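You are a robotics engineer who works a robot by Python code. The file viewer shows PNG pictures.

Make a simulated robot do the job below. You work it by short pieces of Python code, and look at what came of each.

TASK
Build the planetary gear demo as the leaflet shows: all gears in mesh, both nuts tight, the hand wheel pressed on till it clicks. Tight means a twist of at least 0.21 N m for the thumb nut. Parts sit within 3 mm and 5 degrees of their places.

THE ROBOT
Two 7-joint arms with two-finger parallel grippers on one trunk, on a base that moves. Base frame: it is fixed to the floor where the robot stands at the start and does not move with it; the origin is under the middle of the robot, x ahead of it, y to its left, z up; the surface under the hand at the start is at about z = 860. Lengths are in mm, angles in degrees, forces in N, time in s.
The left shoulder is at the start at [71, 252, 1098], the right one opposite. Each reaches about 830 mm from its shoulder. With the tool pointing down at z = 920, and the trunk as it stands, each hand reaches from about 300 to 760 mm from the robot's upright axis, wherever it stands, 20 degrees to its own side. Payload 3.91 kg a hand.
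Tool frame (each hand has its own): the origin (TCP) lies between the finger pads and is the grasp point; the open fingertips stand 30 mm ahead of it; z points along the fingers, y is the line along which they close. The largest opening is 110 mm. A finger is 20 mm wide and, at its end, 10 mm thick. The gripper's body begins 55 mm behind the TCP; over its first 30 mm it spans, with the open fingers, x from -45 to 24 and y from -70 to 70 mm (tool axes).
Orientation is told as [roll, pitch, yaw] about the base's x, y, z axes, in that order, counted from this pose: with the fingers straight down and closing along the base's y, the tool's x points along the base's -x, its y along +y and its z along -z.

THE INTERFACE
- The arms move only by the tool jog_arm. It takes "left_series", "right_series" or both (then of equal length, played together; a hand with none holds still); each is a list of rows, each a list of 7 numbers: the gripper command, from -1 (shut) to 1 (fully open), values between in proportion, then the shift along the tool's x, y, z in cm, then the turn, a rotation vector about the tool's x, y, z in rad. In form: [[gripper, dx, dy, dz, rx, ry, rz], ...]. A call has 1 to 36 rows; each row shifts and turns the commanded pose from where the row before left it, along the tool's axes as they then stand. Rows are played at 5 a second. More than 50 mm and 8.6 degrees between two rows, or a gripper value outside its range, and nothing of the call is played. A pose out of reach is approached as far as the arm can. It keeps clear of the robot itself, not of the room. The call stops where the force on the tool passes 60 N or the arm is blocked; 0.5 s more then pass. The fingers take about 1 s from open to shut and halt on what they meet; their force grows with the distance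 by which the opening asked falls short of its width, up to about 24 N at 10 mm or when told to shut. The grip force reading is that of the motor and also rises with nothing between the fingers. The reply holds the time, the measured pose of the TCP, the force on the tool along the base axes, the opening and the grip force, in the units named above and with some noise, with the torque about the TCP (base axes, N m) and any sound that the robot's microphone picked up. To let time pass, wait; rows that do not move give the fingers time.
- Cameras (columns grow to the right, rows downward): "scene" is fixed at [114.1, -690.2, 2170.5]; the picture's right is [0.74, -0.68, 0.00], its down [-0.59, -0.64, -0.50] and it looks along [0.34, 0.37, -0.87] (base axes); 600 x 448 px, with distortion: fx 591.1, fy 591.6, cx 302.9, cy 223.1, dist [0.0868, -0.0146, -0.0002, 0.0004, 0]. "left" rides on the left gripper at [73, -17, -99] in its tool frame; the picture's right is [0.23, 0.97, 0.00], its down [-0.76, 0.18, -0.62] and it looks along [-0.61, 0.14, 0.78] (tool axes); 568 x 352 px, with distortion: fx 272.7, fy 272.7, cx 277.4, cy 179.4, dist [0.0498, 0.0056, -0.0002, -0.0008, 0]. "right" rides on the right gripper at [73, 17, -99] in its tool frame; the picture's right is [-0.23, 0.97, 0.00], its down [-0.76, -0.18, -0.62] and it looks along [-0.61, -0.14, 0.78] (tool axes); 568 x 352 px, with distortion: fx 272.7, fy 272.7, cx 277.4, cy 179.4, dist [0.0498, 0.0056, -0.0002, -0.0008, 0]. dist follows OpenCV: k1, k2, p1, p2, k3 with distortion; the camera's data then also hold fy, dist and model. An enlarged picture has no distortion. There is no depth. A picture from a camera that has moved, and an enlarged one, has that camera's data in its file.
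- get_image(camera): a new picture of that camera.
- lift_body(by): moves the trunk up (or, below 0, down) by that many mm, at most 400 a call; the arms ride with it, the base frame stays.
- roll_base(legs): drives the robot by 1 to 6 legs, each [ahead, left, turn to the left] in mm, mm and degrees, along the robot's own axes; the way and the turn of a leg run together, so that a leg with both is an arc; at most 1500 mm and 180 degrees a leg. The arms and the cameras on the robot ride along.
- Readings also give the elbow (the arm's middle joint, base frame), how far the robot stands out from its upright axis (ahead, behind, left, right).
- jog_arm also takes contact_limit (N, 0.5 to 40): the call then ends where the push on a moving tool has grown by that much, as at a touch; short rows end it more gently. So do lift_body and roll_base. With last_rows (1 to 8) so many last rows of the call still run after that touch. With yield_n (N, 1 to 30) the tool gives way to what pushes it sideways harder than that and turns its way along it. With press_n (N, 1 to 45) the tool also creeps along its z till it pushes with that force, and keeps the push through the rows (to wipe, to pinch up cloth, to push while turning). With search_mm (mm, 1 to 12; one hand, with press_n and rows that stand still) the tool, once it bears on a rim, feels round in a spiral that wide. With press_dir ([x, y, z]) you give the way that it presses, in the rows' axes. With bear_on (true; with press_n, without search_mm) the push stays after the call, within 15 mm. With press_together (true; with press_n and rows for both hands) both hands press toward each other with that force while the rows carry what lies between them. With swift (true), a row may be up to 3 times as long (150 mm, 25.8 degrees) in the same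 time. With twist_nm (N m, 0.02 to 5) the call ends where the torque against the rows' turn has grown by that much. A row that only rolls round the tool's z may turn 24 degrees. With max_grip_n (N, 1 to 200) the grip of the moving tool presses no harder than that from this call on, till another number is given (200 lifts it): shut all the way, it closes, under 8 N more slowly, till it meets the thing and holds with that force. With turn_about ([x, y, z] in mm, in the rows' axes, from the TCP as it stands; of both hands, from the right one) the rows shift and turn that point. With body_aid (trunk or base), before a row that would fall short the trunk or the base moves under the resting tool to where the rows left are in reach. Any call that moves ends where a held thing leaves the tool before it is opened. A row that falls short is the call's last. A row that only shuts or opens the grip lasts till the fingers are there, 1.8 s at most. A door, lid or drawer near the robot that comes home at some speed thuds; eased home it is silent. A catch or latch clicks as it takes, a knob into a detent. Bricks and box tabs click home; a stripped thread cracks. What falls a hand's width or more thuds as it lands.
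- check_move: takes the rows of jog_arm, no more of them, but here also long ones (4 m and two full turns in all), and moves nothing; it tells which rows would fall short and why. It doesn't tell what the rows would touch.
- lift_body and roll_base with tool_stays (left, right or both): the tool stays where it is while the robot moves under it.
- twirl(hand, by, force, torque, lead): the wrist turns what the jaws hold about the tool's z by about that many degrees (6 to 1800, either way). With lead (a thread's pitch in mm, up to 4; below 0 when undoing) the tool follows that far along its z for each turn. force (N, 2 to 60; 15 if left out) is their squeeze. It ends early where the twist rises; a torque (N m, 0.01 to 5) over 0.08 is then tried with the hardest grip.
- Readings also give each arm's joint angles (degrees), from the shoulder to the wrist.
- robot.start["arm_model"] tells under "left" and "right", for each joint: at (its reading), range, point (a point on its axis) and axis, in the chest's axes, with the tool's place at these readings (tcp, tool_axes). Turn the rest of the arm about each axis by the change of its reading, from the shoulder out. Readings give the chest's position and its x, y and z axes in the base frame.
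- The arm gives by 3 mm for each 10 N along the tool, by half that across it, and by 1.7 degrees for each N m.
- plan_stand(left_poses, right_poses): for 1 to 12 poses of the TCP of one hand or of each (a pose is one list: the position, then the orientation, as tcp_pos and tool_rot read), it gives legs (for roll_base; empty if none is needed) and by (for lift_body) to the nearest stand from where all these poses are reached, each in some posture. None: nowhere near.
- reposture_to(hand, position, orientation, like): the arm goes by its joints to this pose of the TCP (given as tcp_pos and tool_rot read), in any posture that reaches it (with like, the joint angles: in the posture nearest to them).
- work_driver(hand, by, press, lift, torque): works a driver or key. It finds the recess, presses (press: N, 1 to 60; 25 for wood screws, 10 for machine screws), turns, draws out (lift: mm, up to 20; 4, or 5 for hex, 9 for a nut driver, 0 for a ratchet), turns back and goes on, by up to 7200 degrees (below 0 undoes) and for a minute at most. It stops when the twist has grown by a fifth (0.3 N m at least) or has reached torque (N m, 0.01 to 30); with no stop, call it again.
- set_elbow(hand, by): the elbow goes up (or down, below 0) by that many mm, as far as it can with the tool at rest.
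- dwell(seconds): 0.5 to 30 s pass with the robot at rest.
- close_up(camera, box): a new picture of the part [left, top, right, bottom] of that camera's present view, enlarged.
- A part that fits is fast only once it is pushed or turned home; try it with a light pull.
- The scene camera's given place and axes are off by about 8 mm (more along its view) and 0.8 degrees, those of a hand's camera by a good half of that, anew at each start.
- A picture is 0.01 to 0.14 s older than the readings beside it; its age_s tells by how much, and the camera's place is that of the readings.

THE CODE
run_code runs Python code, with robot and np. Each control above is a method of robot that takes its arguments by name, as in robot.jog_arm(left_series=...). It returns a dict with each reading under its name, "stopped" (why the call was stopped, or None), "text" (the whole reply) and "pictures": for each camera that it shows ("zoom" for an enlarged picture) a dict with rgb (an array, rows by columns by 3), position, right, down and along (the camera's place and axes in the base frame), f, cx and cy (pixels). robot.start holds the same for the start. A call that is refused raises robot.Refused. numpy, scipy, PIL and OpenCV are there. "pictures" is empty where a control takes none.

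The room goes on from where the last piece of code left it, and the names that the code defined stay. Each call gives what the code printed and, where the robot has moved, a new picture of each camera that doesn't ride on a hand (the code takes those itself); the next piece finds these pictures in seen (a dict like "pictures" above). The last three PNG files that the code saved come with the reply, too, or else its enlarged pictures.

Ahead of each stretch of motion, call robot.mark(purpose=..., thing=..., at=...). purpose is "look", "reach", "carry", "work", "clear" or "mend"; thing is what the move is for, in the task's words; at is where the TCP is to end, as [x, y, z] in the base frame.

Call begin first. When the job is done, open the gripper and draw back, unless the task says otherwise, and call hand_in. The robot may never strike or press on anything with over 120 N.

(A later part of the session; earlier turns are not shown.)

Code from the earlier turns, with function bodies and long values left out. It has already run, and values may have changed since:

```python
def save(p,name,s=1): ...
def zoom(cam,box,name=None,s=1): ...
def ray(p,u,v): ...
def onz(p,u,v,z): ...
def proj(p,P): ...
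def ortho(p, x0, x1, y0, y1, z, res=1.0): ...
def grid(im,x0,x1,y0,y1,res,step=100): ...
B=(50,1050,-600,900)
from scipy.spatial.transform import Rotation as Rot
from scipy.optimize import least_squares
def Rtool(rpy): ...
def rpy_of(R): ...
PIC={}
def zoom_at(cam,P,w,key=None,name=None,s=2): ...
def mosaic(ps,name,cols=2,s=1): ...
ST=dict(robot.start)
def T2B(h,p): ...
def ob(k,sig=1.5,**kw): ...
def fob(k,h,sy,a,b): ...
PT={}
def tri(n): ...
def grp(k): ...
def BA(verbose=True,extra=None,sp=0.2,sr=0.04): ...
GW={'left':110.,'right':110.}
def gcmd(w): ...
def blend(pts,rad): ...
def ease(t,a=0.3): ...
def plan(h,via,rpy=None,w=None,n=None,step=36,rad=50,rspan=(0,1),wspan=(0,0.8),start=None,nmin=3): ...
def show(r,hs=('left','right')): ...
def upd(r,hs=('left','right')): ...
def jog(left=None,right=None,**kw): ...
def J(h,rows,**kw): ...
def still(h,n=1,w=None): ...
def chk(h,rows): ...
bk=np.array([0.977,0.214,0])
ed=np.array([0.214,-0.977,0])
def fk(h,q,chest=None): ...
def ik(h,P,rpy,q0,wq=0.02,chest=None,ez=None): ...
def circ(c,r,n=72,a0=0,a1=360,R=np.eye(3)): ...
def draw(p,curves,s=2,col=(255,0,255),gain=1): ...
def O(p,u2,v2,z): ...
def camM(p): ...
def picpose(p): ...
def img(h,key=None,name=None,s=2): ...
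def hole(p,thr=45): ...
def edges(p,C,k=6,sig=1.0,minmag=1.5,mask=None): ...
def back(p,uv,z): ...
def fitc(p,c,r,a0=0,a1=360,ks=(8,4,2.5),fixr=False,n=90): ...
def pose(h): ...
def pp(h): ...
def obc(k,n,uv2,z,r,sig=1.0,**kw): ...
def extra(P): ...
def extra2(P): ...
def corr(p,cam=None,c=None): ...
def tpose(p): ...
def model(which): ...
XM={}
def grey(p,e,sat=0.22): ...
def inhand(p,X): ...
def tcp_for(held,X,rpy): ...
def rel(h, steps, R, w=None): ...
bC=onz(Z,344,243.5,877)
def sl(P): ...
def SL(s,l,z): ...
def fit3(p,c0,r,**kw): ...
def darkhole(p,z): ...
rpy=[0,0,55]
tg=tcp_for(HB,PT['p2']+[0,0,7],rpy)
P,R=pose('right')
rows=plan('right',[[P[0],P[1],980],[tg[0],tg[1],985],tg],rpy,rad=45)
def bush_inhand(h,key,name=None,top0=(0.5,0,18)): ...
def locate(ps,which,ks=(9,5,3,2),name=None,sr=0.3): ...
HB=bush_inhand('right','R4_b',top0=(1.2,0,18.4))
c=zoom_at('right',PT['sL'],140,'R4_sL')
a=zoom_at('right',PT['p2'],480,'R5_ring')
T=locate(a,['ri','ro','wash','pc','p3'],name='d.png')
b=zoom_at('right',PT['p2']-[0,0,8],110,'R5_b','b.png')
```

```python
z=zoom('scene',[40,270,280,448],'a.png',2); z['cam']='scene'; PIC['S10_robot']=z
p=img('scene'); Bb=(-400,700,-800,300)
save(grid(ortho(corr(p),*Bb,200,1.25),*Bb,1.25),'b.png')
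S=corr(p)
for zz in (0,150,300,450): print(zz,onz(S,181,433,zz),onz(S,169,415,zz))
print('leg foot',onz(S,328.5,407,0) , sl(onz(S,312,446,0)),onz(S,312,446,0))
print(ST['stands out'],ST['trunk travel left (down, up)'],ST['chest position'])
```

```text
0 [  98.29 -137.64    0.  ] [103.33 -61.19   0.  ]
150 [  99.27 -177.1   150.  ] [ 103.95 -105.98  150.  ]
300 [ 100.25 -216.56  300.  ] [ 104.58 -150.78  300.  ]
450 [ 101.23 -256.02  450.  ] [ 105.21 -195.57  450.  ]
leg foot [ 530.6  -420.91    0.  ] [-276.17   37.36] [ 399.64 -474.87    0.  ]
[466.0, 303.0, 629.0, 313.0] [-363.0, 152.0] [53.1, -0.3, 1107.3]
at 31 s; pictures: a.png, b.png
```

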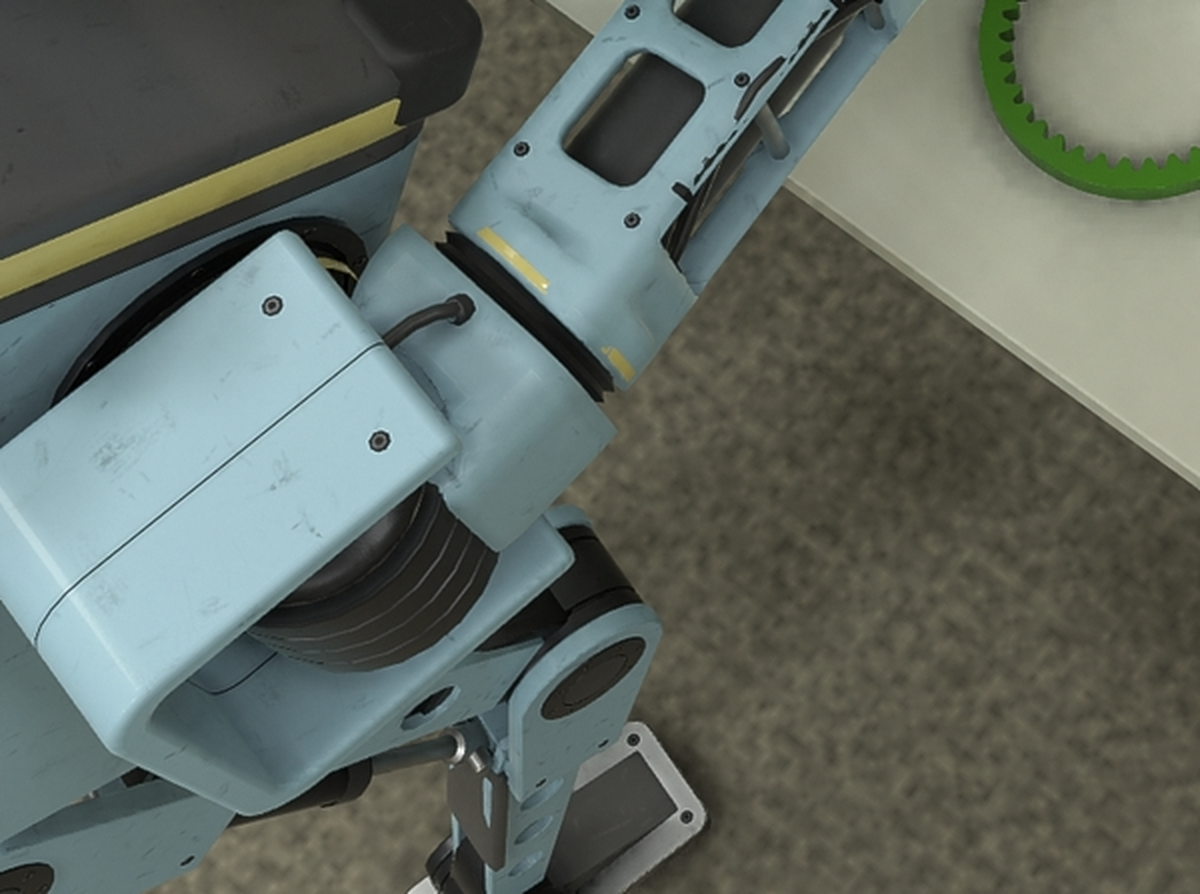

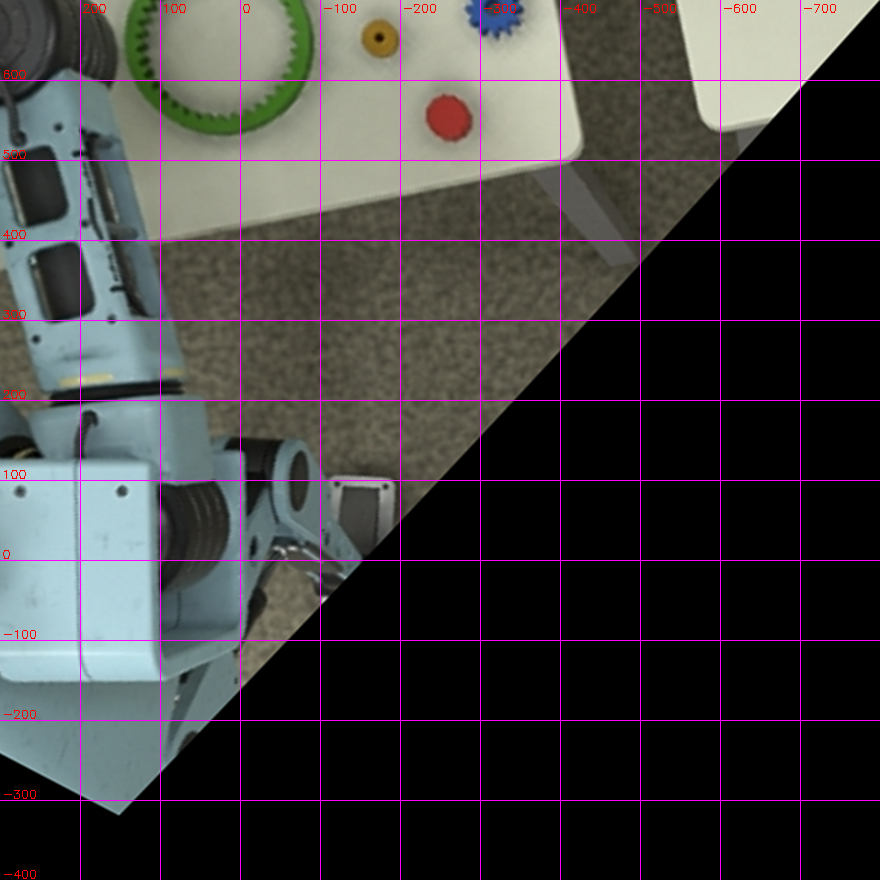

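```python
TH0=np.degrees(np.arctan2(bk[1],bk[0]))
LR=PT['leafR'].copy()
def toT(P): d=np.atleast_2d(P)-LR; return np.stack([d@bk,d@ed,np.atleast_2d(P)[:,2]],1)
def dleaf(P):
    T_=toT(P); a=np.array([0.503,0.864]); t=np.clip(T_[:,0]*a[0]+(T_[:,2]-862)*a[1],0,300)
    return np.sqrt((T_[:,0]-t*a[0])**2+(T_[:,2]-862-t*a[1])**2+(T_[:,1]-np.clip(T_[:,1],-420,0))**2)
def spheres(h,q,chest=None,w=60):
    P,R,pts=fk(h,q,chest); sh,el,wr=pts[1],pts[3],pts[5]; o=[]
    for t in (0.25,.5,.75,1): o.append((*(sh+(el-sh)*t),58))
    for t,r_ in ((0,55),(.12,50),(.27,68),(.4,64),(.52,52),(.7,42),(.85,45)): o.append((*(wr+(el-wr)*t),r_))
    sy=1 if h=='right' else -1
    tl=[(82,19*sy,-110,24),(0,0,-130,42),(0,0,-160,42)]+[(x,y,z,12) for x in (-18,14) for y in (-48,0,48) for z in (-66,-100)]+[(-36,y,z,12) for y in (-15,15) for z in (-66,-105)]+[(0,s_*(w/2+8),z,11) for s_ in (-1,1) for z in (-45,-20,0)]
    for x,y,z,r_ in tl: o.append((*(P+R@[x,y,z]),r_))
    return np.array(o)
def clear(h,q,chest=None,w=60):
    o=spheres(h,q,chest,w); a=dleaf(o[:,:3])-o[:,3]; b=345-toT(o[:,:3])[:,0]-o[:,3]
    return a.min(),int(a.argmin()),b.min()
def chest_at(s,l,th,up=0,pitch=29.9,cx=53):
    P=SL(s,l,0); Rz=Rot.from_euler('z',TH0+th,degrees=True).as_matrix()
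    return P+Rz@[cx,0,1107.5+up],Rz@Rot.from_euler('y',pitch,degrees=True).as_matrix()
def rpy_tilt(yaw,fw,side=0):
    return [side,-fw,yaw]
def tcp_tip(X,rpy,dz=25): return np.array(X,float)-Rtool(rpy)@[0,0,dz]
qN=[120,40,-90,80,92,-90,10]
for st in ((-473,-264,30),(-490,-190,40),(-505,-130,50)):
    ch=chest_at(*st); print('stand',st,SL(st[0],st[1],0).round(),'shoulder',toT(fk('right',qN,ch)[2][1]).round())
    for nm,X,yaw in (('p2',PT['p2'],90),('sL',PT['sL'],90),('wheel',[399,-415,870],12),('pl1',[491,-451,870],12),('sun',[578,-340,880],30),('ring',[465,-226,870],45)):
        q,e,el=ik('right',np.array(X)+[0,0,25],yaw,qN,chest=ch,ez=1130); print('  ',nm,q.round(),round(e,1))
    for s_,l_ in ((196,45),(252,-24),(252,-110),(252,-200)):
        for fw in (0,30,55):
            best=None
            for ez in (1100,1200,1300,1400):
                rp=rpy_tilt(TH0+75,fw); q,e,el=ik('right',tcp_tip(SL(s_,l_,868),rp),rp,qN,chest=ch,ez=ez); c=clear('right',q,ch)
                if e<1 and (best is None or c[0]>best[0][0]): best=(c,q.round(),toT(el).round())
            print('  ',s_,l_,'tilt',fw,None if best is None else (np.round(best[0]),best[1],best[2]))
```

```text
stand (-473, -264, 30) [ 143. -223.    0.] shoulder [[-286.  -81. 1098.]]
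   p2 [126.  -0. -95.  92.  96. -84.  44.] 0.0
   sL [126.  -9. -93.  72.  97. -88.  33.] 0.0
   wheel [  67.  147. -104.  144.  128.  -40.  -12.] 139.6
   pl1 [112. 144. -94. 144. 101. -83.  29.] 73.0
   sun [ 95. 104. -70. 144.  96. -85.  53.] 30.1
   ring [ 130.   54. -106.  144.  100.  -83.   85.] 63.1
   196 45 tilt 0 (array([14.,  6., 86.]), array([126.,  87., -99.,  89.,  90., -87., -43.]), array([[ -80.,  182., 1098.]]))
   196 45 tilt 30 (array([84., 19., 98.]), array([112.,  97., -91.,  85., 119., -67., -65.]), array([[-130.,  215., 1099.]]))
   196 45 tilt 55 (array([111.,  18., 107.]), array([107.,  99., -99.,  77., 158., -61., -96.]), array([[-139.,  219., 1098.]]))
   252 -24 tilt 0 (array([-29.,   7.,  30.]), array([122.,  72., -96.,  76.,  92., -87., -41.]), array([[ -20.,  121., 1100.]]))
   252 -24 tilt 30 (array([39.,  6., 42.]), array([ 127.,   84., -106.,   78.,  119.,  -64.,  -60.]), array([[ -67.,  172., 1097.]]))
   252 -24 tilt 55 (array([92.,  6., 50.]), array([ 133.,   87., -124.,   72.,  158.,  -56.,  -91.]), array([[ -83.,  185., 1090.]]))
   252 -110 tilt 0 (array([-45.,   7.,  30.]), array([122.,  64., -95.,  77.,  92., -87., -32.]), array([[   8.,   78., 1100.]]))
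   252 -110 tilt 30 (array([-22.,   6.,  42.]), array([ 125.,   78., -103.,   84.,  114.,  -59.,  -47.]), array([[ -41.,  146., 1099.]]))
   252 -110 tilt 55 (array([28.,  6., 51.]), array([ 131.,   83., -122.,   82.,  155.,  -44.,  -83.]), array([[ -63.,  168., 1095.]]))
   252 -200 tilt 0 (array([-48.,   8.,  30.]), array([121.,  52., -95.,  73.,  92., -87., -25.]), array([[  33.,   17., 1100.]]))
   252 -200 tilt 30 (array([-56.,   7.,  42.]), array([ 123.,   68., -101.,   85.,  109.,  -56.,  -35.]), array([[  -7.,  103., 1099.]]))
   252 -200 tilt 55 (array([-26.,   7.,  51.]), array([ 126.,   75., -117.,   87.,  150.,  -34.,  -73.]), array([[ -32.,  136., 1096.]]))
stand (-490, -190, 40) [ 142. -299.    0.] shoulder [[-274.  -42. 1098.]]
   p2 [126.   2. -97.  82.  97. -84.  41.] 0.0
   sL [126.  -7. -95.  59.  98. -88.  28.] 0.0
   wheel [  88.  147. -110.  144.  116.  -55.   11.] 168.2
   pl1 [112. 145. -96. 144. 104. -83.  36.] 98.8
   sun [ 94. 104. -68. 144.  98. -85.  63.] 39.4
   ring [ 130.   53. -105.  144.   97.  -83.   96.] 48.5
   196 45 tilt 0 (array([19.,  4., 86.]), array([114.,  96., -87.,  95.,  90., -87., -36.]), array([[ -61.,  215., 1099.]]))
   196 45 tilt 30 (array([84., 19., 98.]), array([116., 107., -95.,  93., 116., -63., -57.]), array([[-119.,  254., 1099.]]))
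   196 45 tilt 55 (array([111.,  18., 107.]), array([ 114.,  110., -106.,   86.,  155.,  -54.,  -91.]), array([[-135.,  262., 1098.]]))
   252 -24 tilt 0 (array([-17.,   6.,  30.]), array([124.,  80., -97.,  81.,  91., -87., -35.]), array([[  -2.,  151., 1099.]]))
   252 -24 tilt 30 (array([50.,  6., 42.]), array([108.,  94., -87.,  84., 115., -61., -52.]), array([[ -53.,  208., 1097.]]))
   252 -24 tilt 55 (array([103.,   6.,  51.]), array([106.,  98., -98.,  81., 157., -49., -88.]), array([[ -73.,  224., 1097.]]))
   252 -110 tilt 0 (array([-51.,   8.,  30.]), array([122.,  71., -95.,  79.,  91., -87., -26.]), array([[  28.,  101., 1100.]]))
   252 -110 tilt 30 (array([-13.,   6.,  42.]), array([ 128.,   86., -107.,   88.,  110.,  -57.,  -39.]), array([[ -21.,  176., 1097.]]))
   252 -110 tilt 55 (array([39.,  6., 51.]), array([ 97.,  92., -87.,  88., 149., -38., -77.]), array([[ -48.,  203., 1093.]]))
   252 -200 tilt 0 (array([-40.,   8.,  30.]), array([121.,  58., -95.,  73.,  92., -87., -20.]), array([[  51.,   34., 1100.]]))
   252 -200 tilt 30 (array([-48.,   7.,  42.]), array([ 124.,   75., -103.,   88.,  105.,  -54.,  -28.]), array([[  15.,  126., 1099.]]))
   252 -200 tilt 55 (array([-15.,   6.,  51.]), array([ 131.,   83., -121.,   91.,  143.,  -29.,  -65.]), array([[ -11.,  163., 1095.]]))
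stand (-505, -130, 50) [ 140. -360.    0.] shoulder [[-267.  -22. 1098.]]
   p2 [126.   8. -98.  76.  98. -84.  39.] 0.0
   sL [126.  -3. -97.  51. 100. -88.  25.] 0.0
   wheel [ 105.  123. -107.  144.  107.  -73.   61.] 181.8
   pl1 [109. 147. -98. 144. 106. -80.  43.] 111.9
   sun [ 99. 107. -74. 144.  99. -85.  69.] 43.0
   ring [ 131.   58. -106.  144.   96.  -83.  102.] 39.5
   196 45 tilt 0 (array([19.,  4., 86.]), array([117., 105., -90.,  97.,  90., -87., -32.]), array([[ -49.,  232., 1100.]]))
   196 45 tilt 30 (array([84., 19., 98.]), array([117., 117., -96.,  97., 114., -62., -53.]), array([[-111.,  273., 1099.]]))
   196 45 tilt 55 (array([111.,  18., 107.]), array([ 116.,  121., -107.,   91.,  153.,  -50.,  -89.]), array([[-131.,  283., 1098.]]))
   252 -24 tilt 0 (array([-13.,   6.,  30.]), array([121.,  89., -94.,  83.,  90., -88., -31.]), array([[   9.,  166., 1096.]]))
   252 -24 tilt 30 (array([55.,  6., 42.]), array([115., 103., -94.,  88., 114., -60., -48.]), array([[ -44.,  227., 1099.]]))
   252 -24 tilt 55 (array([108.,   6.,  51.]), array([ 114.,  108., -105.,   85.,  155.,  -45.,  -85.]), array([[ -66.,  245., 1098.]]))
   252 -110 tilt 0 (array([-43.,   8.,  30.]), array([123.,  79., -97.,  81.,  91., -87., -23.]), array([[  39.,  113., 1100.]]))
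   252 -110 tilt 30 (array([-8.,  6., 42.]), array([109.,  95., -88.,  91., 108., -56., -36.]), array([[  -9.,  191., 1098.]]))
   252 -110 tilt 55 (array([44.,  6., 51.]), array([ 110.,  101., -101.,   91.,  149.,  -35.,  -75.]), array([[ -36.,  219., 1098.]]))
   252 -200 tilt 0 (array([-36.,   8.,  30.]), array([122.,  66., -95.,  74.,  92., -87., -18.]), array([[  61.,   42., 1100.]]))
   252 -200 tilt 30 (array([-44.,   7.,  42.]), array([ 127.,   83., -106.,   89.,  103.,  -54.,  -24.]), array([[  27.,  137., 1098.]]))
   252 -200 tilt 55 (array([-10.,   6.,  51.]), array([ 99.,  92., -88.,  93., 138., -26., -59.]), array([[   1.,  178., 1091.]]))
at 31 s; pictures: none, as the robot has not moved
```

```python
def swivel(h,P,rpy,ch,seeds,w=60):
    out=[]
    for sd in seeds:
        q,e,el=ik(h,P,rpy,sd,chest=ch,wq=0.01)
        if e<1: out.append((clear(h,q,ch,w),q,el))
    return sorted(out,key=lambda o:-o[0][0])
SEEDS=[[120,80,-90,80,92,-90,-30],[140,60,-130,80,120,-60,-30],[20,130,20,90,160,-40,-30],[0,130,0,90,160,-30,-60],[-20,130,-10,90,-160,-30,-60],[30,115,-30,90,130,-50,-30],[0,130,0,90,0,30,100],[20,120,-10,90,-40,40,120],[160,45,-145,90,140,-40,-30],[160,45,-145,90,-40,40,140]]
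for st,kw in (((-490,-190,40),{}),((-490,-190,40),dict(up=150,pitch=0,cx=0)),((-500,-200,70),dict(up=150,pitch=0,cx=0)),((-500,-200,70),dict())):
    ch=chest_at(*st,**kw); print('stand',st,kw,'shoulder',toT(fk('right',qN,ch)[2][1]).round())
    for s_,l_ in ((196,45),(252,-24),(252,-110),(252,-250)):
        rp=rpy_tilt(TH0+30,0); o=swivel('right',tcp_tip(SL(s_,l_,868),rp),rp,ch,SEEDS)
        print('  ',s_,l_,None if not o else (np.round(o[0][0]),o[0][1].round(),toT(o[0][2]).round()))
```

```text
stand (-490, -190, 40) {} shoulder [[-274.  -42. 1098.]]
   196 45 (array([19.,  4., 94.]), array([ 157.,   97., -125.,   95.,   86.,  -92.,    9.]), array([[ -62.,  215., 1074.]]))
   252 -24 (array([-17.,   6.,  38.]), array([119.,  81., -91.,  81.,  90., -88.,  10.]), array([[  -2.,  151., 1095.]]))
   252 -110 (array([-29.,   6.,  38.]), array([-16., 145., -10.,  79., -21.,  49., 171.]), array([[  15.,  -30., 1264.]]))
   252 -250 (array([-35.,   8.,  38.]), array([119.,  51., -92.,  67.,  91., -88.,  27.]), array([[  58.,  -10., 1094.]]))
stand (-490, -190, 40) {'up': 150, 'pitch': 0, 'cx': 0} shoulder [[-313.  -10. 1257.]]
   196 45 (array([18.,  6., 94.]), array([ 23.,  75., -36.,  76.,  79., -75.,   5.]), array([[ -61.,  192., 1170.]]))
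   252 -24 (array([-31.,   6.,  38.]), array([  96.,   56., -145.,   57.,  126.,  -53.,   -4.]), array([[  12.,   67., 1255.]]))
   252 -110 (array([-33.,   7.,  38.]), array([  95.,   45., -147.,   53.,  132.,  -53.,    1.]), array([[  21.,    4., 1253.]]))
   252 -250 (array([-56.,   7.,  38.]), array([  84.,   23., -147.,   25.,  146.,  -63.,    1.]), array([[  -3., -119., 1199.]]))
stand (-500, -200, 70) {'up': 150, 'pitch': 0, 'cx': 0} shoulder [[-256. -133. 1258.]]
   196 45 (array([ 5.,  6., 94.]), array([ 109.,  134., -119.,   84.,   78.,  -74.,   -5.]), array([[ -83.,  141., 1175.]]))
   252 -24 (array([-10.,   6.,  38.]), array([ -39.,  111.,  -59.,   74., -164.,  -34.,  -52.]), array([[  69.,  -91., 1322.]]))
   252 -110 (array([-9.,  6., 38.]), array([-43., 115., -44.,  77.,  -0.,  31., 148.]), array([[  69., -118., 1331.]]))
   252 -250 (array([-10.,   6.,  38.]), array([-59., 122., -19.,  73., -14.,  34., 172.]), array([[  68., -183., 1321.]]))
stand (-500, -200, 70) {} shoulder [[-239. -180. 1098.]]
   196 45 (array([-0.,  6., 94.]), array([119., 141., -93.,  91.,  90., -87.,  -9.]), array([[-102.,  125., 1099.]]))
   252 -24 (array([-22.,   7.,  38.]), array([ 12., 129., -86.,  84.,  20.,  46., 119.]), array([[  41., -141., 1275.]]))
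   252 -110 (array([-22.,   6.,  38.]), array([   5.,  135.,  -73.,   90., -162.,  -43.,  -51.]), array([[  35., -185., 1289.]]))
   252 -250 (array([-22.,   6.,  38.]), array([ 18., 128., -47.,  90., 148., -46.,   1.]), array([[  39., -141., 1278.]]))
at 31 s; pictures: none, as the robot has not moved
```

```python
def leg_to(x,y,hd):
    x0,y0,h0=ST['robot x, y, heading']; th=np.radians(hd-h0); a=np.radians(h0)+th/2
    d=np.array([x-x0,y-y0]); v=np.array([[np.cos(a),np.sin(a)],[-np.sin(a),np.cos(a)]])@d
    if abs(th)>1e-6: v=v*(th/2)/np.sin(th/2)
    return [float(v[0]),float(v[1]),float(hd-h0)]
def sim_leg(leg,n=6):
    x,y,h0=ST['robot x, y, heading']; Cp=np.array(ST['chest position']); Ca=np.array(ST['chest axes']).T
    for t in np.linspace(0,1,n+1):
        th=np.radians(leg[2]*t); a=np.radians(h0)+th/2; k=t*(np.sinc(th/2/np.pi))
        d=k*np.array([[np.cos(a),-np.sin(a)],[np.sin(a),np.cos(a)]])@leg[:2]; Rz=Rot.from_euler('z',th).as_matrix()
        ch=(np.array([x+d[0],y+d[1],0])+Rz@(Cp-[x,y,0]),Rz@Ca)
        print('%.2f'%t,'axis',toT([x+d[0],y+d[1],0]).round(),*[(toT(fk(h,ST[h+'_joint angles'],ch)[0]).round(),np.round(clear(h,ST[h+'_joint angles'],ch))) for h in ('left','right')])
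GW['right']=28
rows=still('right',2)+plan('right',[T[0]+[0,0,90],[440,-330,1020],[245,-610,1020]],12,w=38,start=T,rspan=(.12,1),wspan=(.2,.6),rad=90,step=44)
ok=robot.check_move(right_series=rows)['text']; print(len(rows),ok)
if 'every row' in ok:
    robot.mark(purpose="clear",thing="second bush",at=[245,-610,1020])
    r=J('right',rows)
    P=SL(-480,-225,0); leg=leg_to(P[0],P[1],TH0+35); print(leg); sim_leg(leg)
    img('right','R6_full','a.png')
else: GW['right']=0
```

```text
30 every row is in reach
right [246.1, -612.4, 1015.5] [0.5, 0.0, 12.1] F [-0.2, 0.1, -0.1] T [-0.02, 0.01, 0.0] w 36.6 g 0.1 q [105.4, 117.5, -63.3, 110.1, 101.6, -100.5, -16.8]
  t 37.2 stopped: None {"right joints allow a turn about the tool's z of": [190.0, -150.0]}
[24.814141655190713, -306.58688373358274, 47.05482691579175]
0.00 axis [[-563. -512.    0.]] (array([[-162., -759., 1088.]]), array([376.,  11., 444.])) (array([[-456.,  139., 1014.]]), array([478.,  28., 746.]))
0.17 axis [[-566. -461.    0.]] (array([[-203., -760., 1088.]]), array([397.,  11., 486.])) (array([[-371.,  170., 1014.]]), array([416.,  35., 661.]))
0.33 axis [[-562. -410.    0.]] (array([[-243., -756., 1088.]]), array([416.,  11., 527.])) (array([[-283.,  188., 1014.]]), array([353.,  35., 573.]))
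0.50 axis [[-552. -360.    0.]] (array([[-282., -746., 1088.]]), array([433.,  11., 565.])) (array([[-193.,  195., 1014.]]), array([291.,  35., 483.]))
0.67 axis [[-534. -312.    0.]] (array([[-320., -731., 1088.]]), array([448.,  11., 596.])) (array([[-103.,  189., 1014.]]), array([227.,  28., 393.]))
0.83 axis [[-510. -267.    0.]] (array([[-355., -711., 1088.]]), array([461.,  11., 622.])) (array([[ -15.,  171., 1014.]]), array([161.,  28., 303.]))
1.00 axis [[-480. -225.    0.]] (array([[-388., -687., 1088.]]), array([472.,  11., 646.])) (array([[  70.,  140., 1014.]]), array([ 99.,  28., 215.]))
at 37 s; pictures: scene, a.png
```

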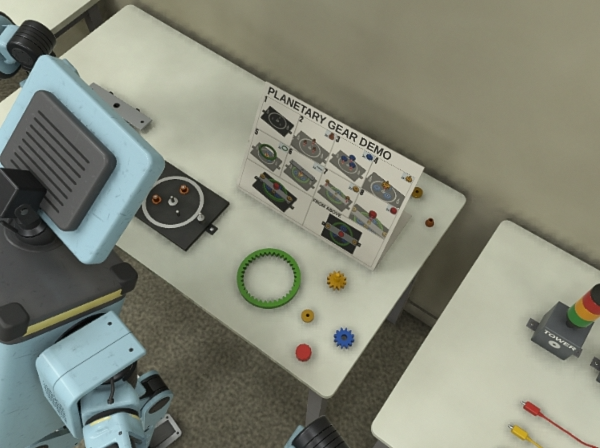

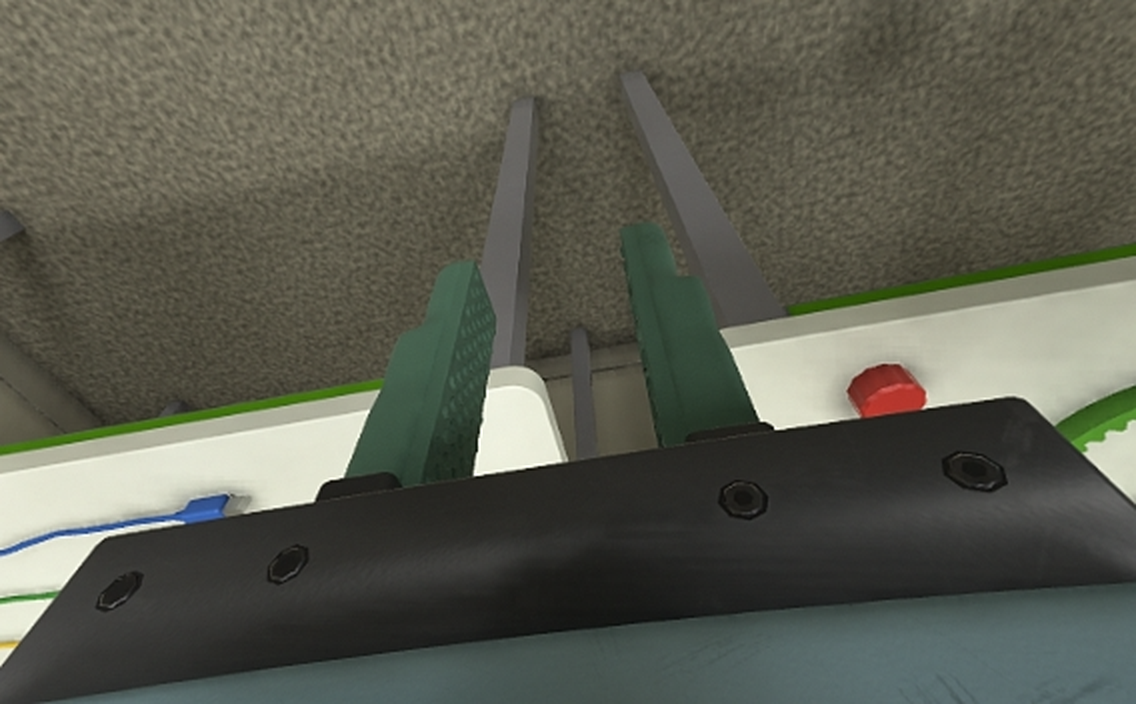

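```python
robot.mark(purpose="reach",thing="third bush",at=[861,-388,890])
r=upd(robot.roll_base(legs=[leg])); print(r['robot x, y, heading'],r['chest position'],toT([*r['robot x, y, heading'][:2],0]))
P,R=pp('right'); print(toT(P),clear('right',ST['right_joint angles']),fk('right',ST['right_joint angles'])[0])
img('right','R7_full','a.png'); img('left','L10_full','b.png');
```

```text
left [131.9, 205.6, 1089.5] [0.2, -0.4, 137.5] F [-1.0, 0.2, -0.1] T [-0.02, -0.04, 0.02] w 42.9 g 0.1 q [152.6, 73.1, -88.8, 128.2, 118.7, -109.2, 149.7]
right [763.7, -495.9, 1015.3] [0.5, -0.1, 59.8] F [-0.5, -0.1, -0.7] T [0.0, 0.03, -0.01] w 36.6 g 0.0 q [105.5, 117.5, -63.4, 110.1, 101.5, -100.6, -16.7]
  t 40.8 stopped: None 
[142.2, -269.6, 47.7] [180.3, -227.2, 1109.1] [[-483.76 -218.28    0.  ]]
right campose [ 763.88 -495.31 1014.7 ] [ 0.56 -0.1  59.73]
[[  75.32  135.27 1014.7 ]] (np.float64(93.75287429097475), 28, np.float64(210.2914382889643)) [ 763.53 -496.37 1016.17]
at 41 s; pictures: scene, a.png, b.png
```

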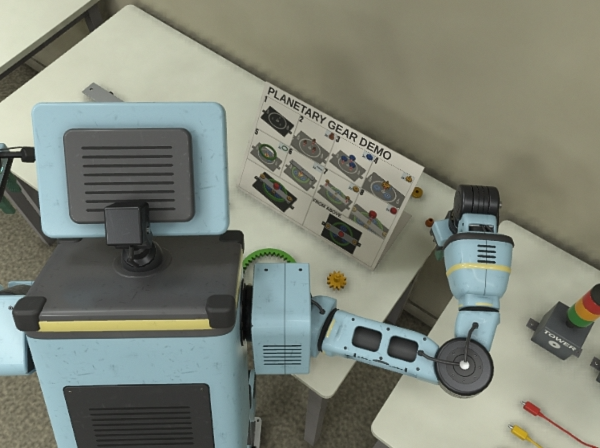

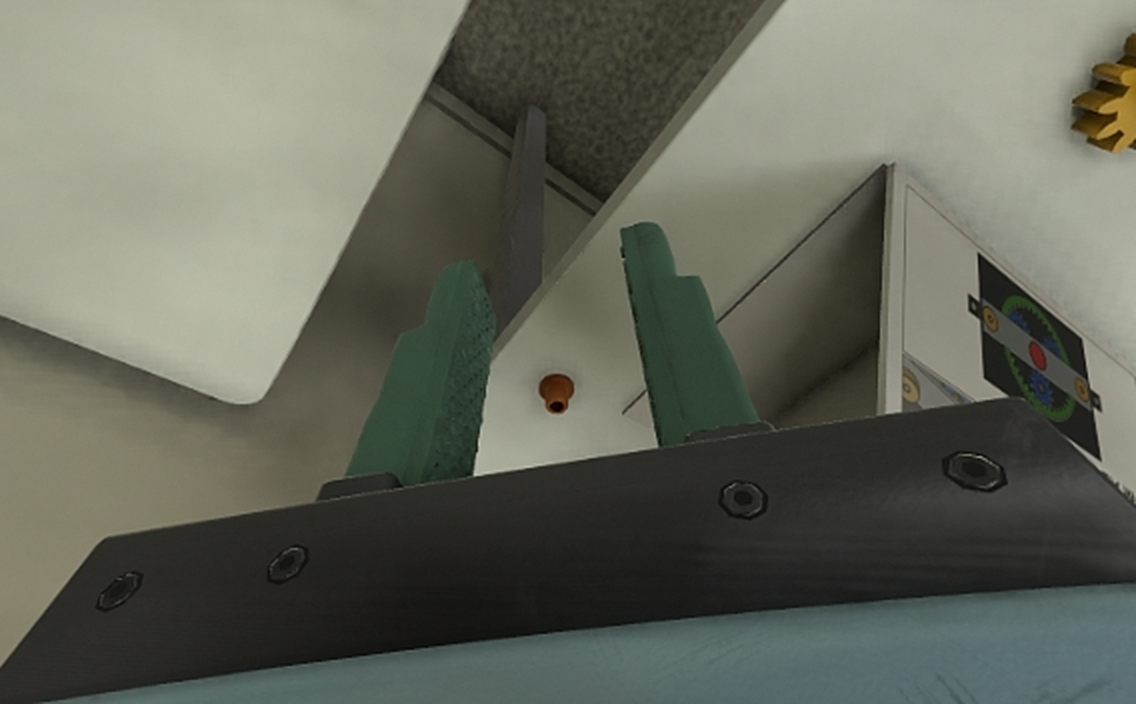

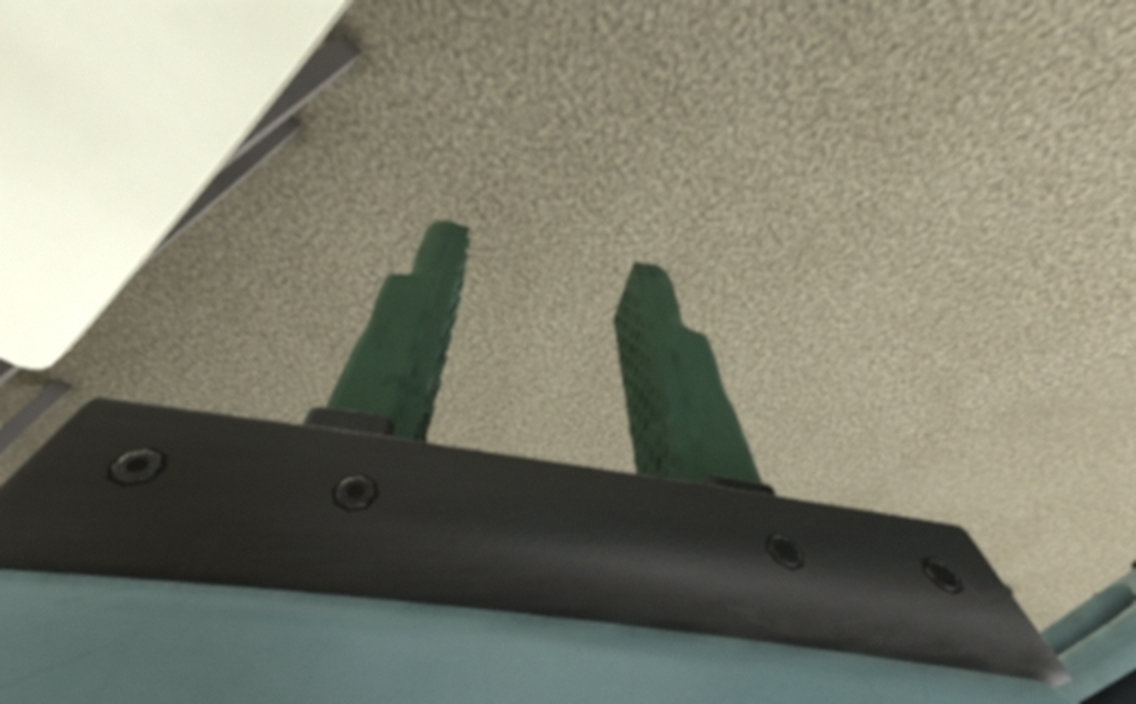

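```python
def simrows(h,rows,w=60,start=None,every=1):
    P,R=start or pose(h); q=np.array(ST[h+'_joint angles']); out=[]
    for i,rw in enumerate(rows):
        P=P+R@np.array(rw[1:4])*10; R=R@Rot.from_rotvec(rw[4:7]).as_matrix()
        if i%every==0 or i==len(rows)-1:
            q,e,el=ik(h,P,rpy_of(R),q,wq=0.02); c=clear(h,q,w=w); out.append((i,e,*c))
    o=np.array(out); i=o[:,2].argmin(); print('sim: max ik err %.1f, min leaflet %.0f (row %d, sphere %d), min wall %.0f'%(o[:,1].max(),o[i,2],o[i,0],o[i,3],o[:,4].min()),'q end',q.round())
    return o[i,2],o[:,4].min()
a=zoom_at('right',bC-[0,0,8],95,'R7_bC'); zoom_at('right',PT['leafR'],95,'R7_leaf')
F=PIC['R7_full']; X=O(F,557,406,877); c=fitc(a,X,4.17); print(c,toT(c[0]),'leafR',O(F,894,163,863.5),PT['leafR'])
X=c[0]; rpy=rpy_tilt(TH0+80,20)
tg=tcp_tip([X[0],X[1],866.5],rpy,30); print(tg)
rows=plan('right',[tg+[0,0,110]+12*ed],rpy); m=simrows('right',rows); chk('right',rows)
if min(m)>10:
    r=J('right',rows); P,R=pp('right'); print(clear('right',ST['right_joint angles']))
    p=img('right','R8_full','a.png'); save(grid(ortho(corr(p),*B,866,1.25),*B,1.25),'b.png')
```

```text
(array([ 864.9, -384.5,  877. ]), np.float64(4.193210908344822), np.float64(0.008973243584420754), 90) [[197.72  48.63 877.  ]] leafR [ 661.86 -379.95  863.5 ] [ 661.38 -379.3   863.55]
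[ 865.32 -394.75  894.69]
sim: max ik err 0.0, min leaflet 59 (row 5, sphere 18), min wall 91 q end [108.  99. -66.  87. 108. -91. -54.]
right 7 every row is in reach
right [868.4, -406.9, 1005.9] [-0.2, -20.0, 92.6] F [0.8, -0.2, -0.9] T [0.01, -0.03, -0.01] w 36.6 g 0.0 q [106.6, 99.1, -64.5, 86.7, 107.9, -91.1, -54.6]
  t 42.7 stopped: None {"right joints allow a turn about the tool's z of": [220.0, -110.0]}
right campose [ 868.45 -404.96 1004.55] [  0.11 -19.83  92.56]
(np.float64(59.15305499662141), 18, np.float64(91.20325313365419))
at 43 s; pictures: scene, a.png, b.png
```

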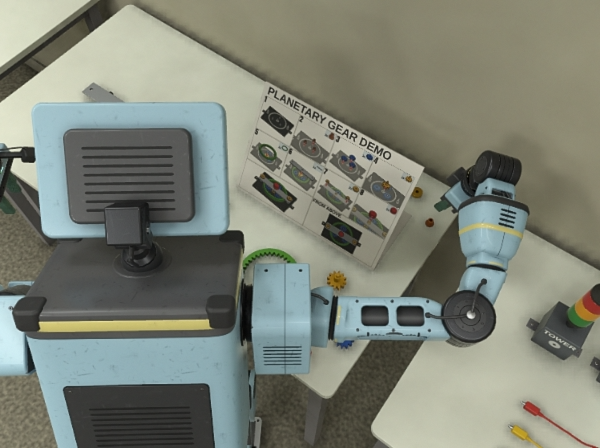

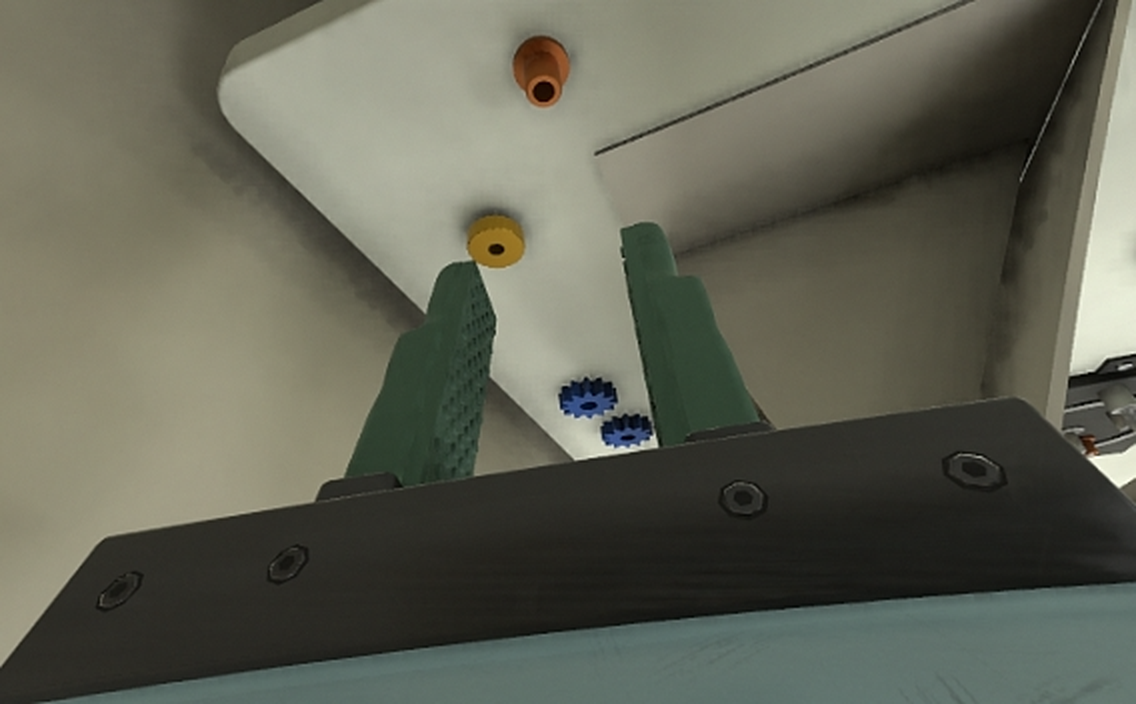

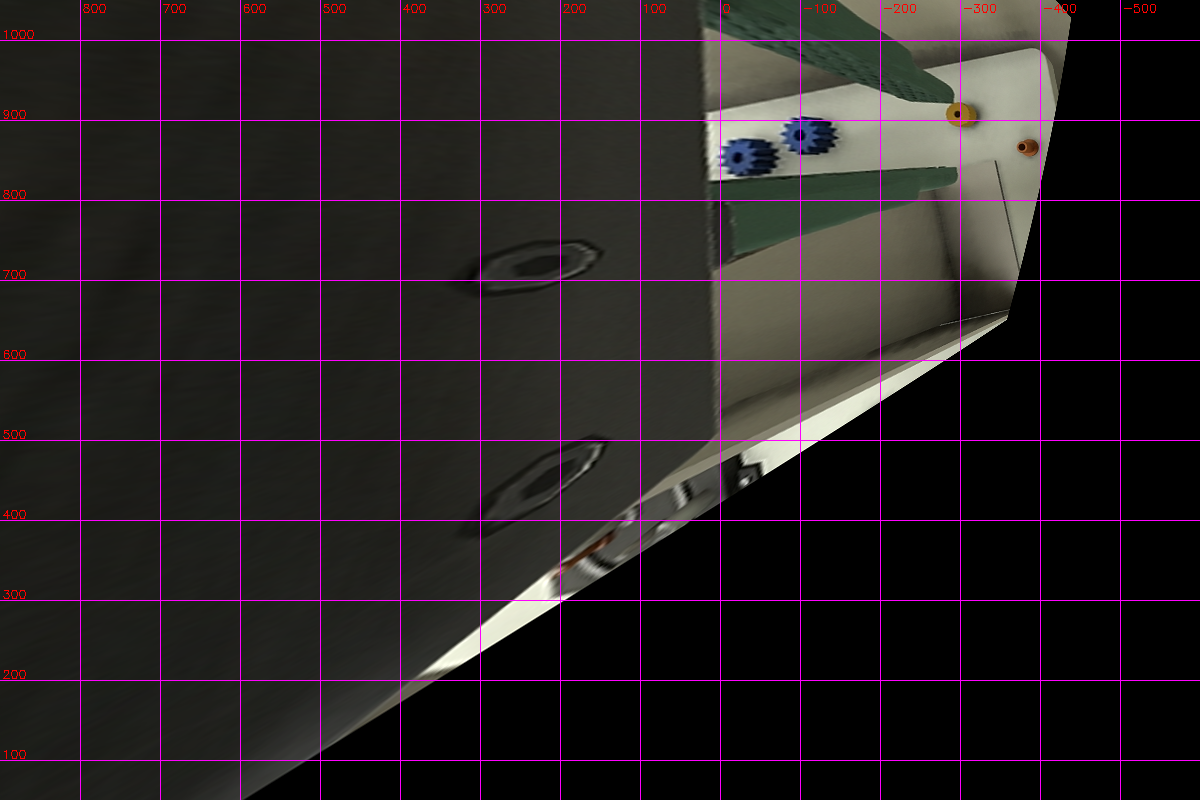

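```python
F=PIC['R8_full']
a=zoom_at('right',O(F,607,412,868),95,'R8_pl','a.png')
b=zoom_at('right',O(F,496,242,868),95,'R8_n2')
c_=zoom_at('right',X-[0,0,8],95,'R8_bC'); mosaic([b,c_],'b.png',1,2)
z=zoom('right',[330,60,568,230]); z['cam']='right'; PIC['R8_gus']=z; save(np.clip(z['rgb']*1.4,0,255),'c.png',2)
for n,uv,zz in (('pl2',(589,405),874),('pl3',(628,437),874),('n2',(496,249),874),('foot',(596,154),861),('gus1',(677,257),861.5),('gus2',(1030,143),861.5),('tabcorner',(222,115),859.5),('tabback',(574,459),859.5)):
    print(n,O(F,*uv,zz),toT(O(F,*uv,zz)))
print(fit3(c_,X,4.17),fitc(c_,X,4.17))
```

```text
pl2 [ 879.94 -115.62  874.  ] [[ 269.96 -210.84  874.  ]]
pl3 [852.94 -40.94 874.  ] [[ 259.56 -289.59  874.  ]]
n2 [ 905.77 -304.62  874.  ] [[254.75 -20.66 874.  ]]
foot [ 849.02 -339.2   861.  ] [[191.9    0.97 861.  ]]
gus1 [ 810.58 -259.6   861.5 ] [[171.38 -85.02 861.5 ]]
gus2 [ 647.82 -294.23  861.5 ] [[  4.96 -86.02 861.5 ]]
tabcorner [ 995.09 -389.    859.5 ] [[323.95  80.89 859.5 ]]
tabback [911.29  30.32 859.5 ] [[ 331.82 -346.72  859.5 ]]
(array([ 863.96, -398.69,  900.05]), np.float64(0.06915785155527221), 30) (array([ 864.94, -384.32,  877.  ]), np.float64(4.729361225274667), np.float64(0.06915785155527221), 30)
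at 43 s; pictures: a.png, b.png, c.png
```

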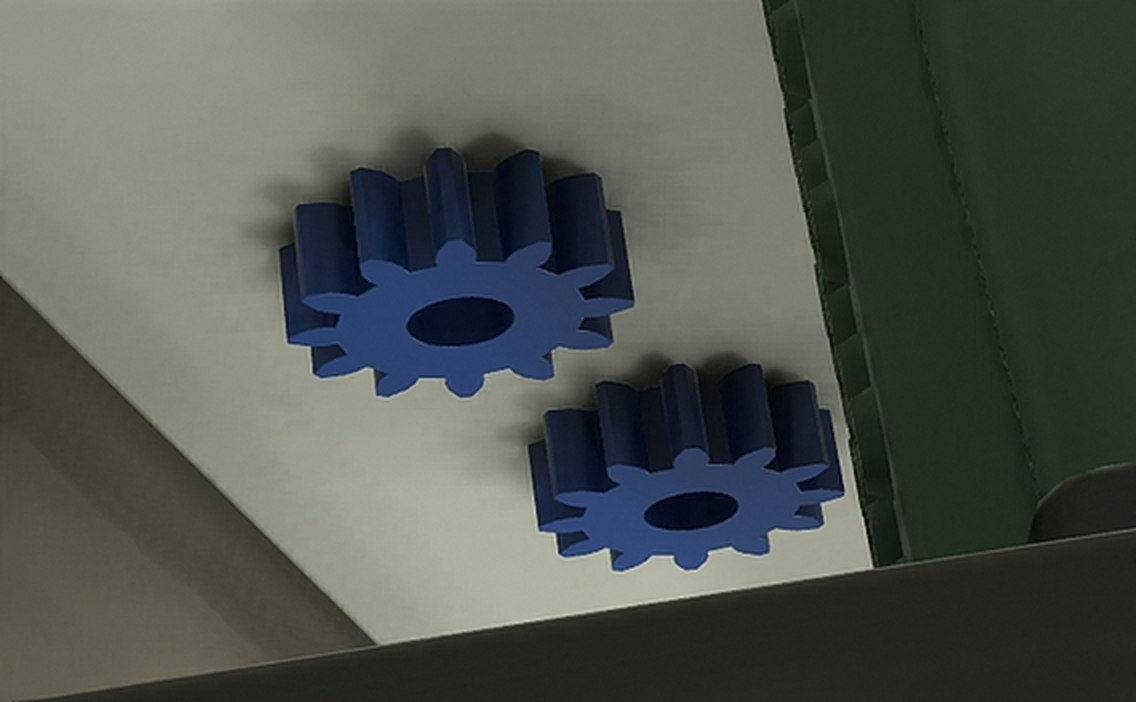

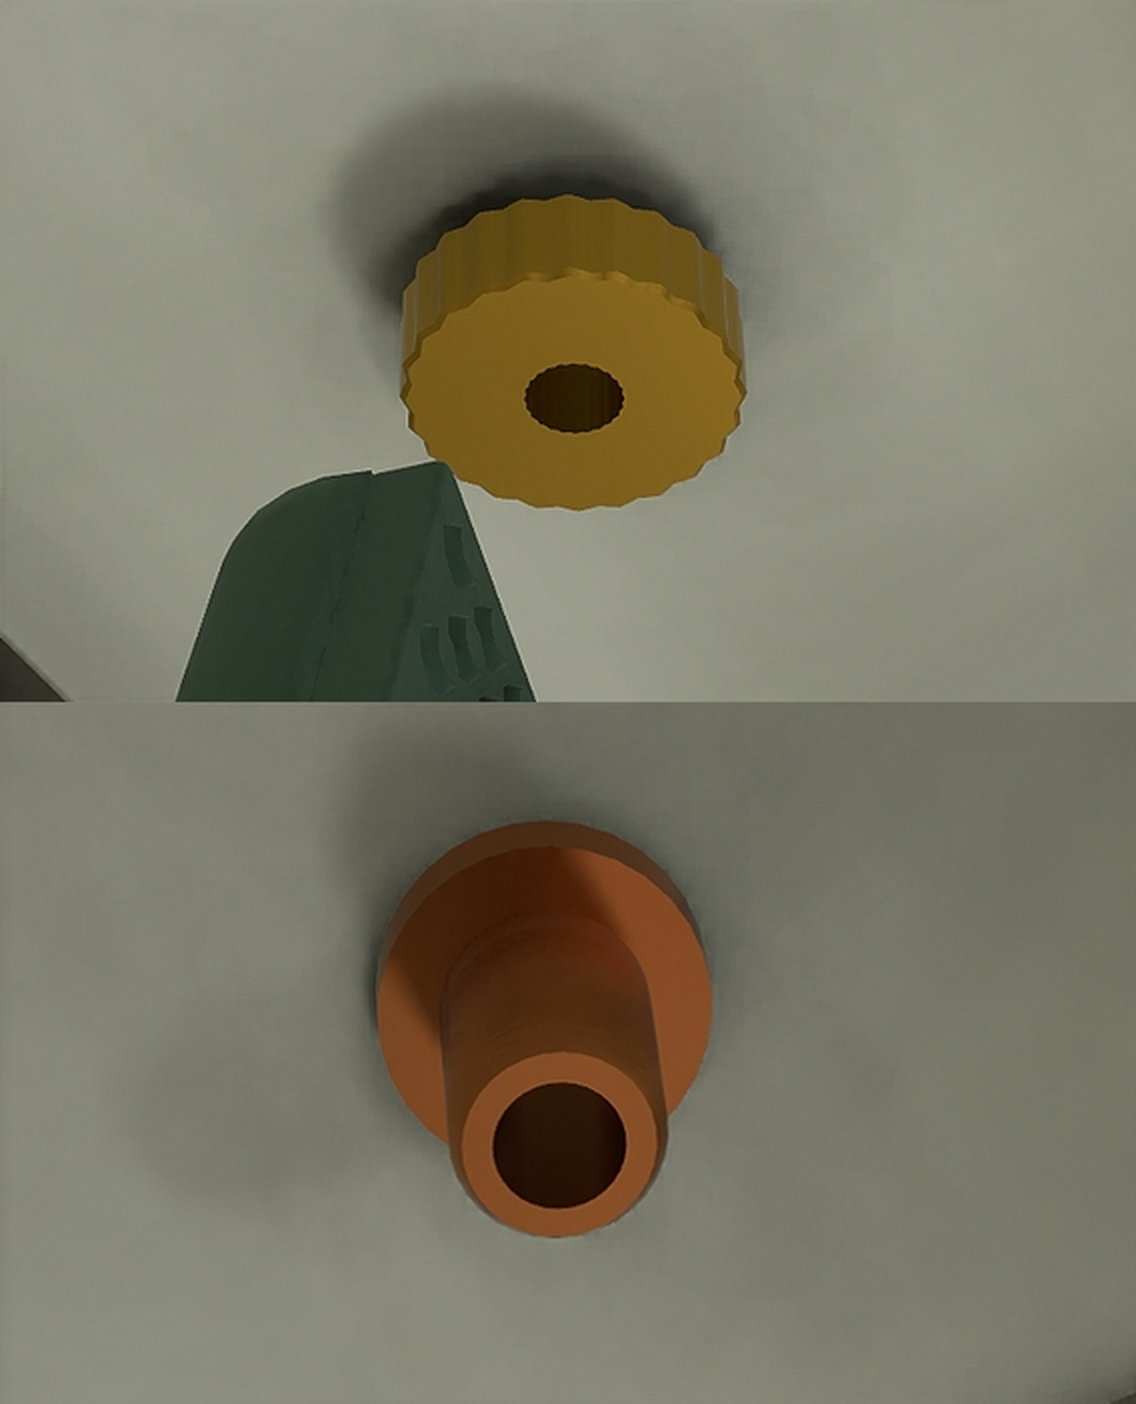

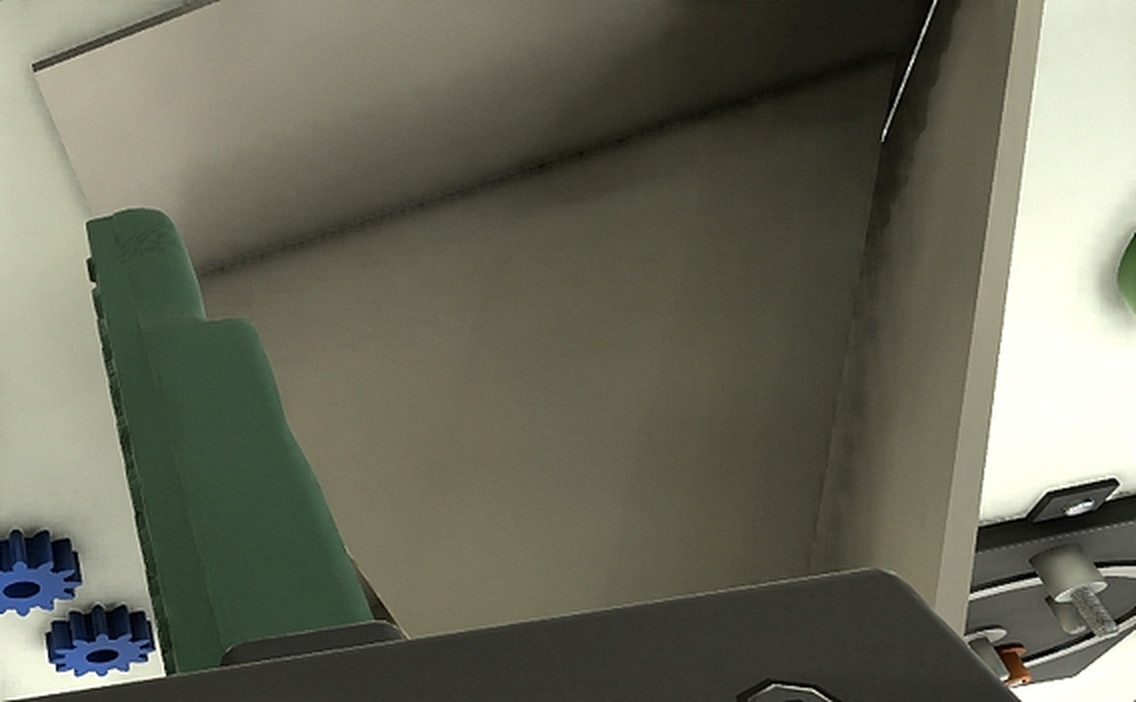

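```python
def onl(p,u2,v2,l):
    o,d=ray(corr(p),(u2-.5)/2,(v2-.5)/2); t=(l-(o-LR)@ed)/(d@ed); return toT(o+t*d)[0]
print('gusset edge',onl(PIC['R8_gus'],349,551,-85),onl(PIC['R8_gus'],408,637,-85),'sheet back',onl(PIC['R8_gus'],936,600,0),'front',onl(PIC['R8_gus'],968,600,0))
p=PIC['R8_bC']; c=fitc(p,O(p,559,443,877),4.17); print(c,fit3(p,c[0],4.17)); X=c[0]
tg=tcp_tip([X[0],X[1],867.5],rpy,30)
rows=plan('right',[tg+[0,0,40],tg],rpy,n=6); m=simrows('right',rows)
if min(m)>10:
    r=J('right',rows); P,R=pp('right')
    a=zoom_at('right',X-[0,0,9],110,'R9_bC','a.png')
    c=fitc(a,X,4.17,ks=(14,10,6,3)); print(c,'tip',P+R@[0,0,30],fit3(a,c[0],4.17))
    img('right','R9_full','b.png')
```

```text
gusset edge [155.6  -85.   951.94] [149.08 -85.   975.3 ] sheet back [  93.46   -0.   1018.12] front [  90.44    0.   1018.92]
(array([ 866.01, -383.29,  877.  ]), np.float64(4.202266949437559), np.float64(0.004542587034632284), 90) (array([ 865.93, -384.23,  878.5 ]), np.float64(0.004542562062989308), 90)
sim: max ik err 0.0, min leaflet 58 (row 0, sphere 18), min wall 89 q end [ 99.  99. -77.  90. 111. -71. -58.]
right [866.1, -396.7, 897.4] [-0.3, -20.3, 92.2] F [0.6, -0.3, 0.0] T [-0.03, 0.03, 0.0] w 36.6 g 0.1 q [103.1, 99.8, -80.6, 90.0, 109.8, -71.2, -58.0]
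  t 44.2 stopped: None {"right joints allow a turn about the tool's z of": [230.0, -110.0]}
right campose [ 866.04 -394.81  897.03] [ -0.15 -20.12  92.2 ]
(array([ 865.7 , -383.23,  877.  ]), np.float64(4.218273944405487), np.float64(0.007881813296592988), 90) tip [ 865.72 -384.5   868.86] (array([ 865.56, -384.52,  877.99]), np.float64(0.007883808512694657), 90)
at 44 s; pictures: scene, a.png, b.png
```

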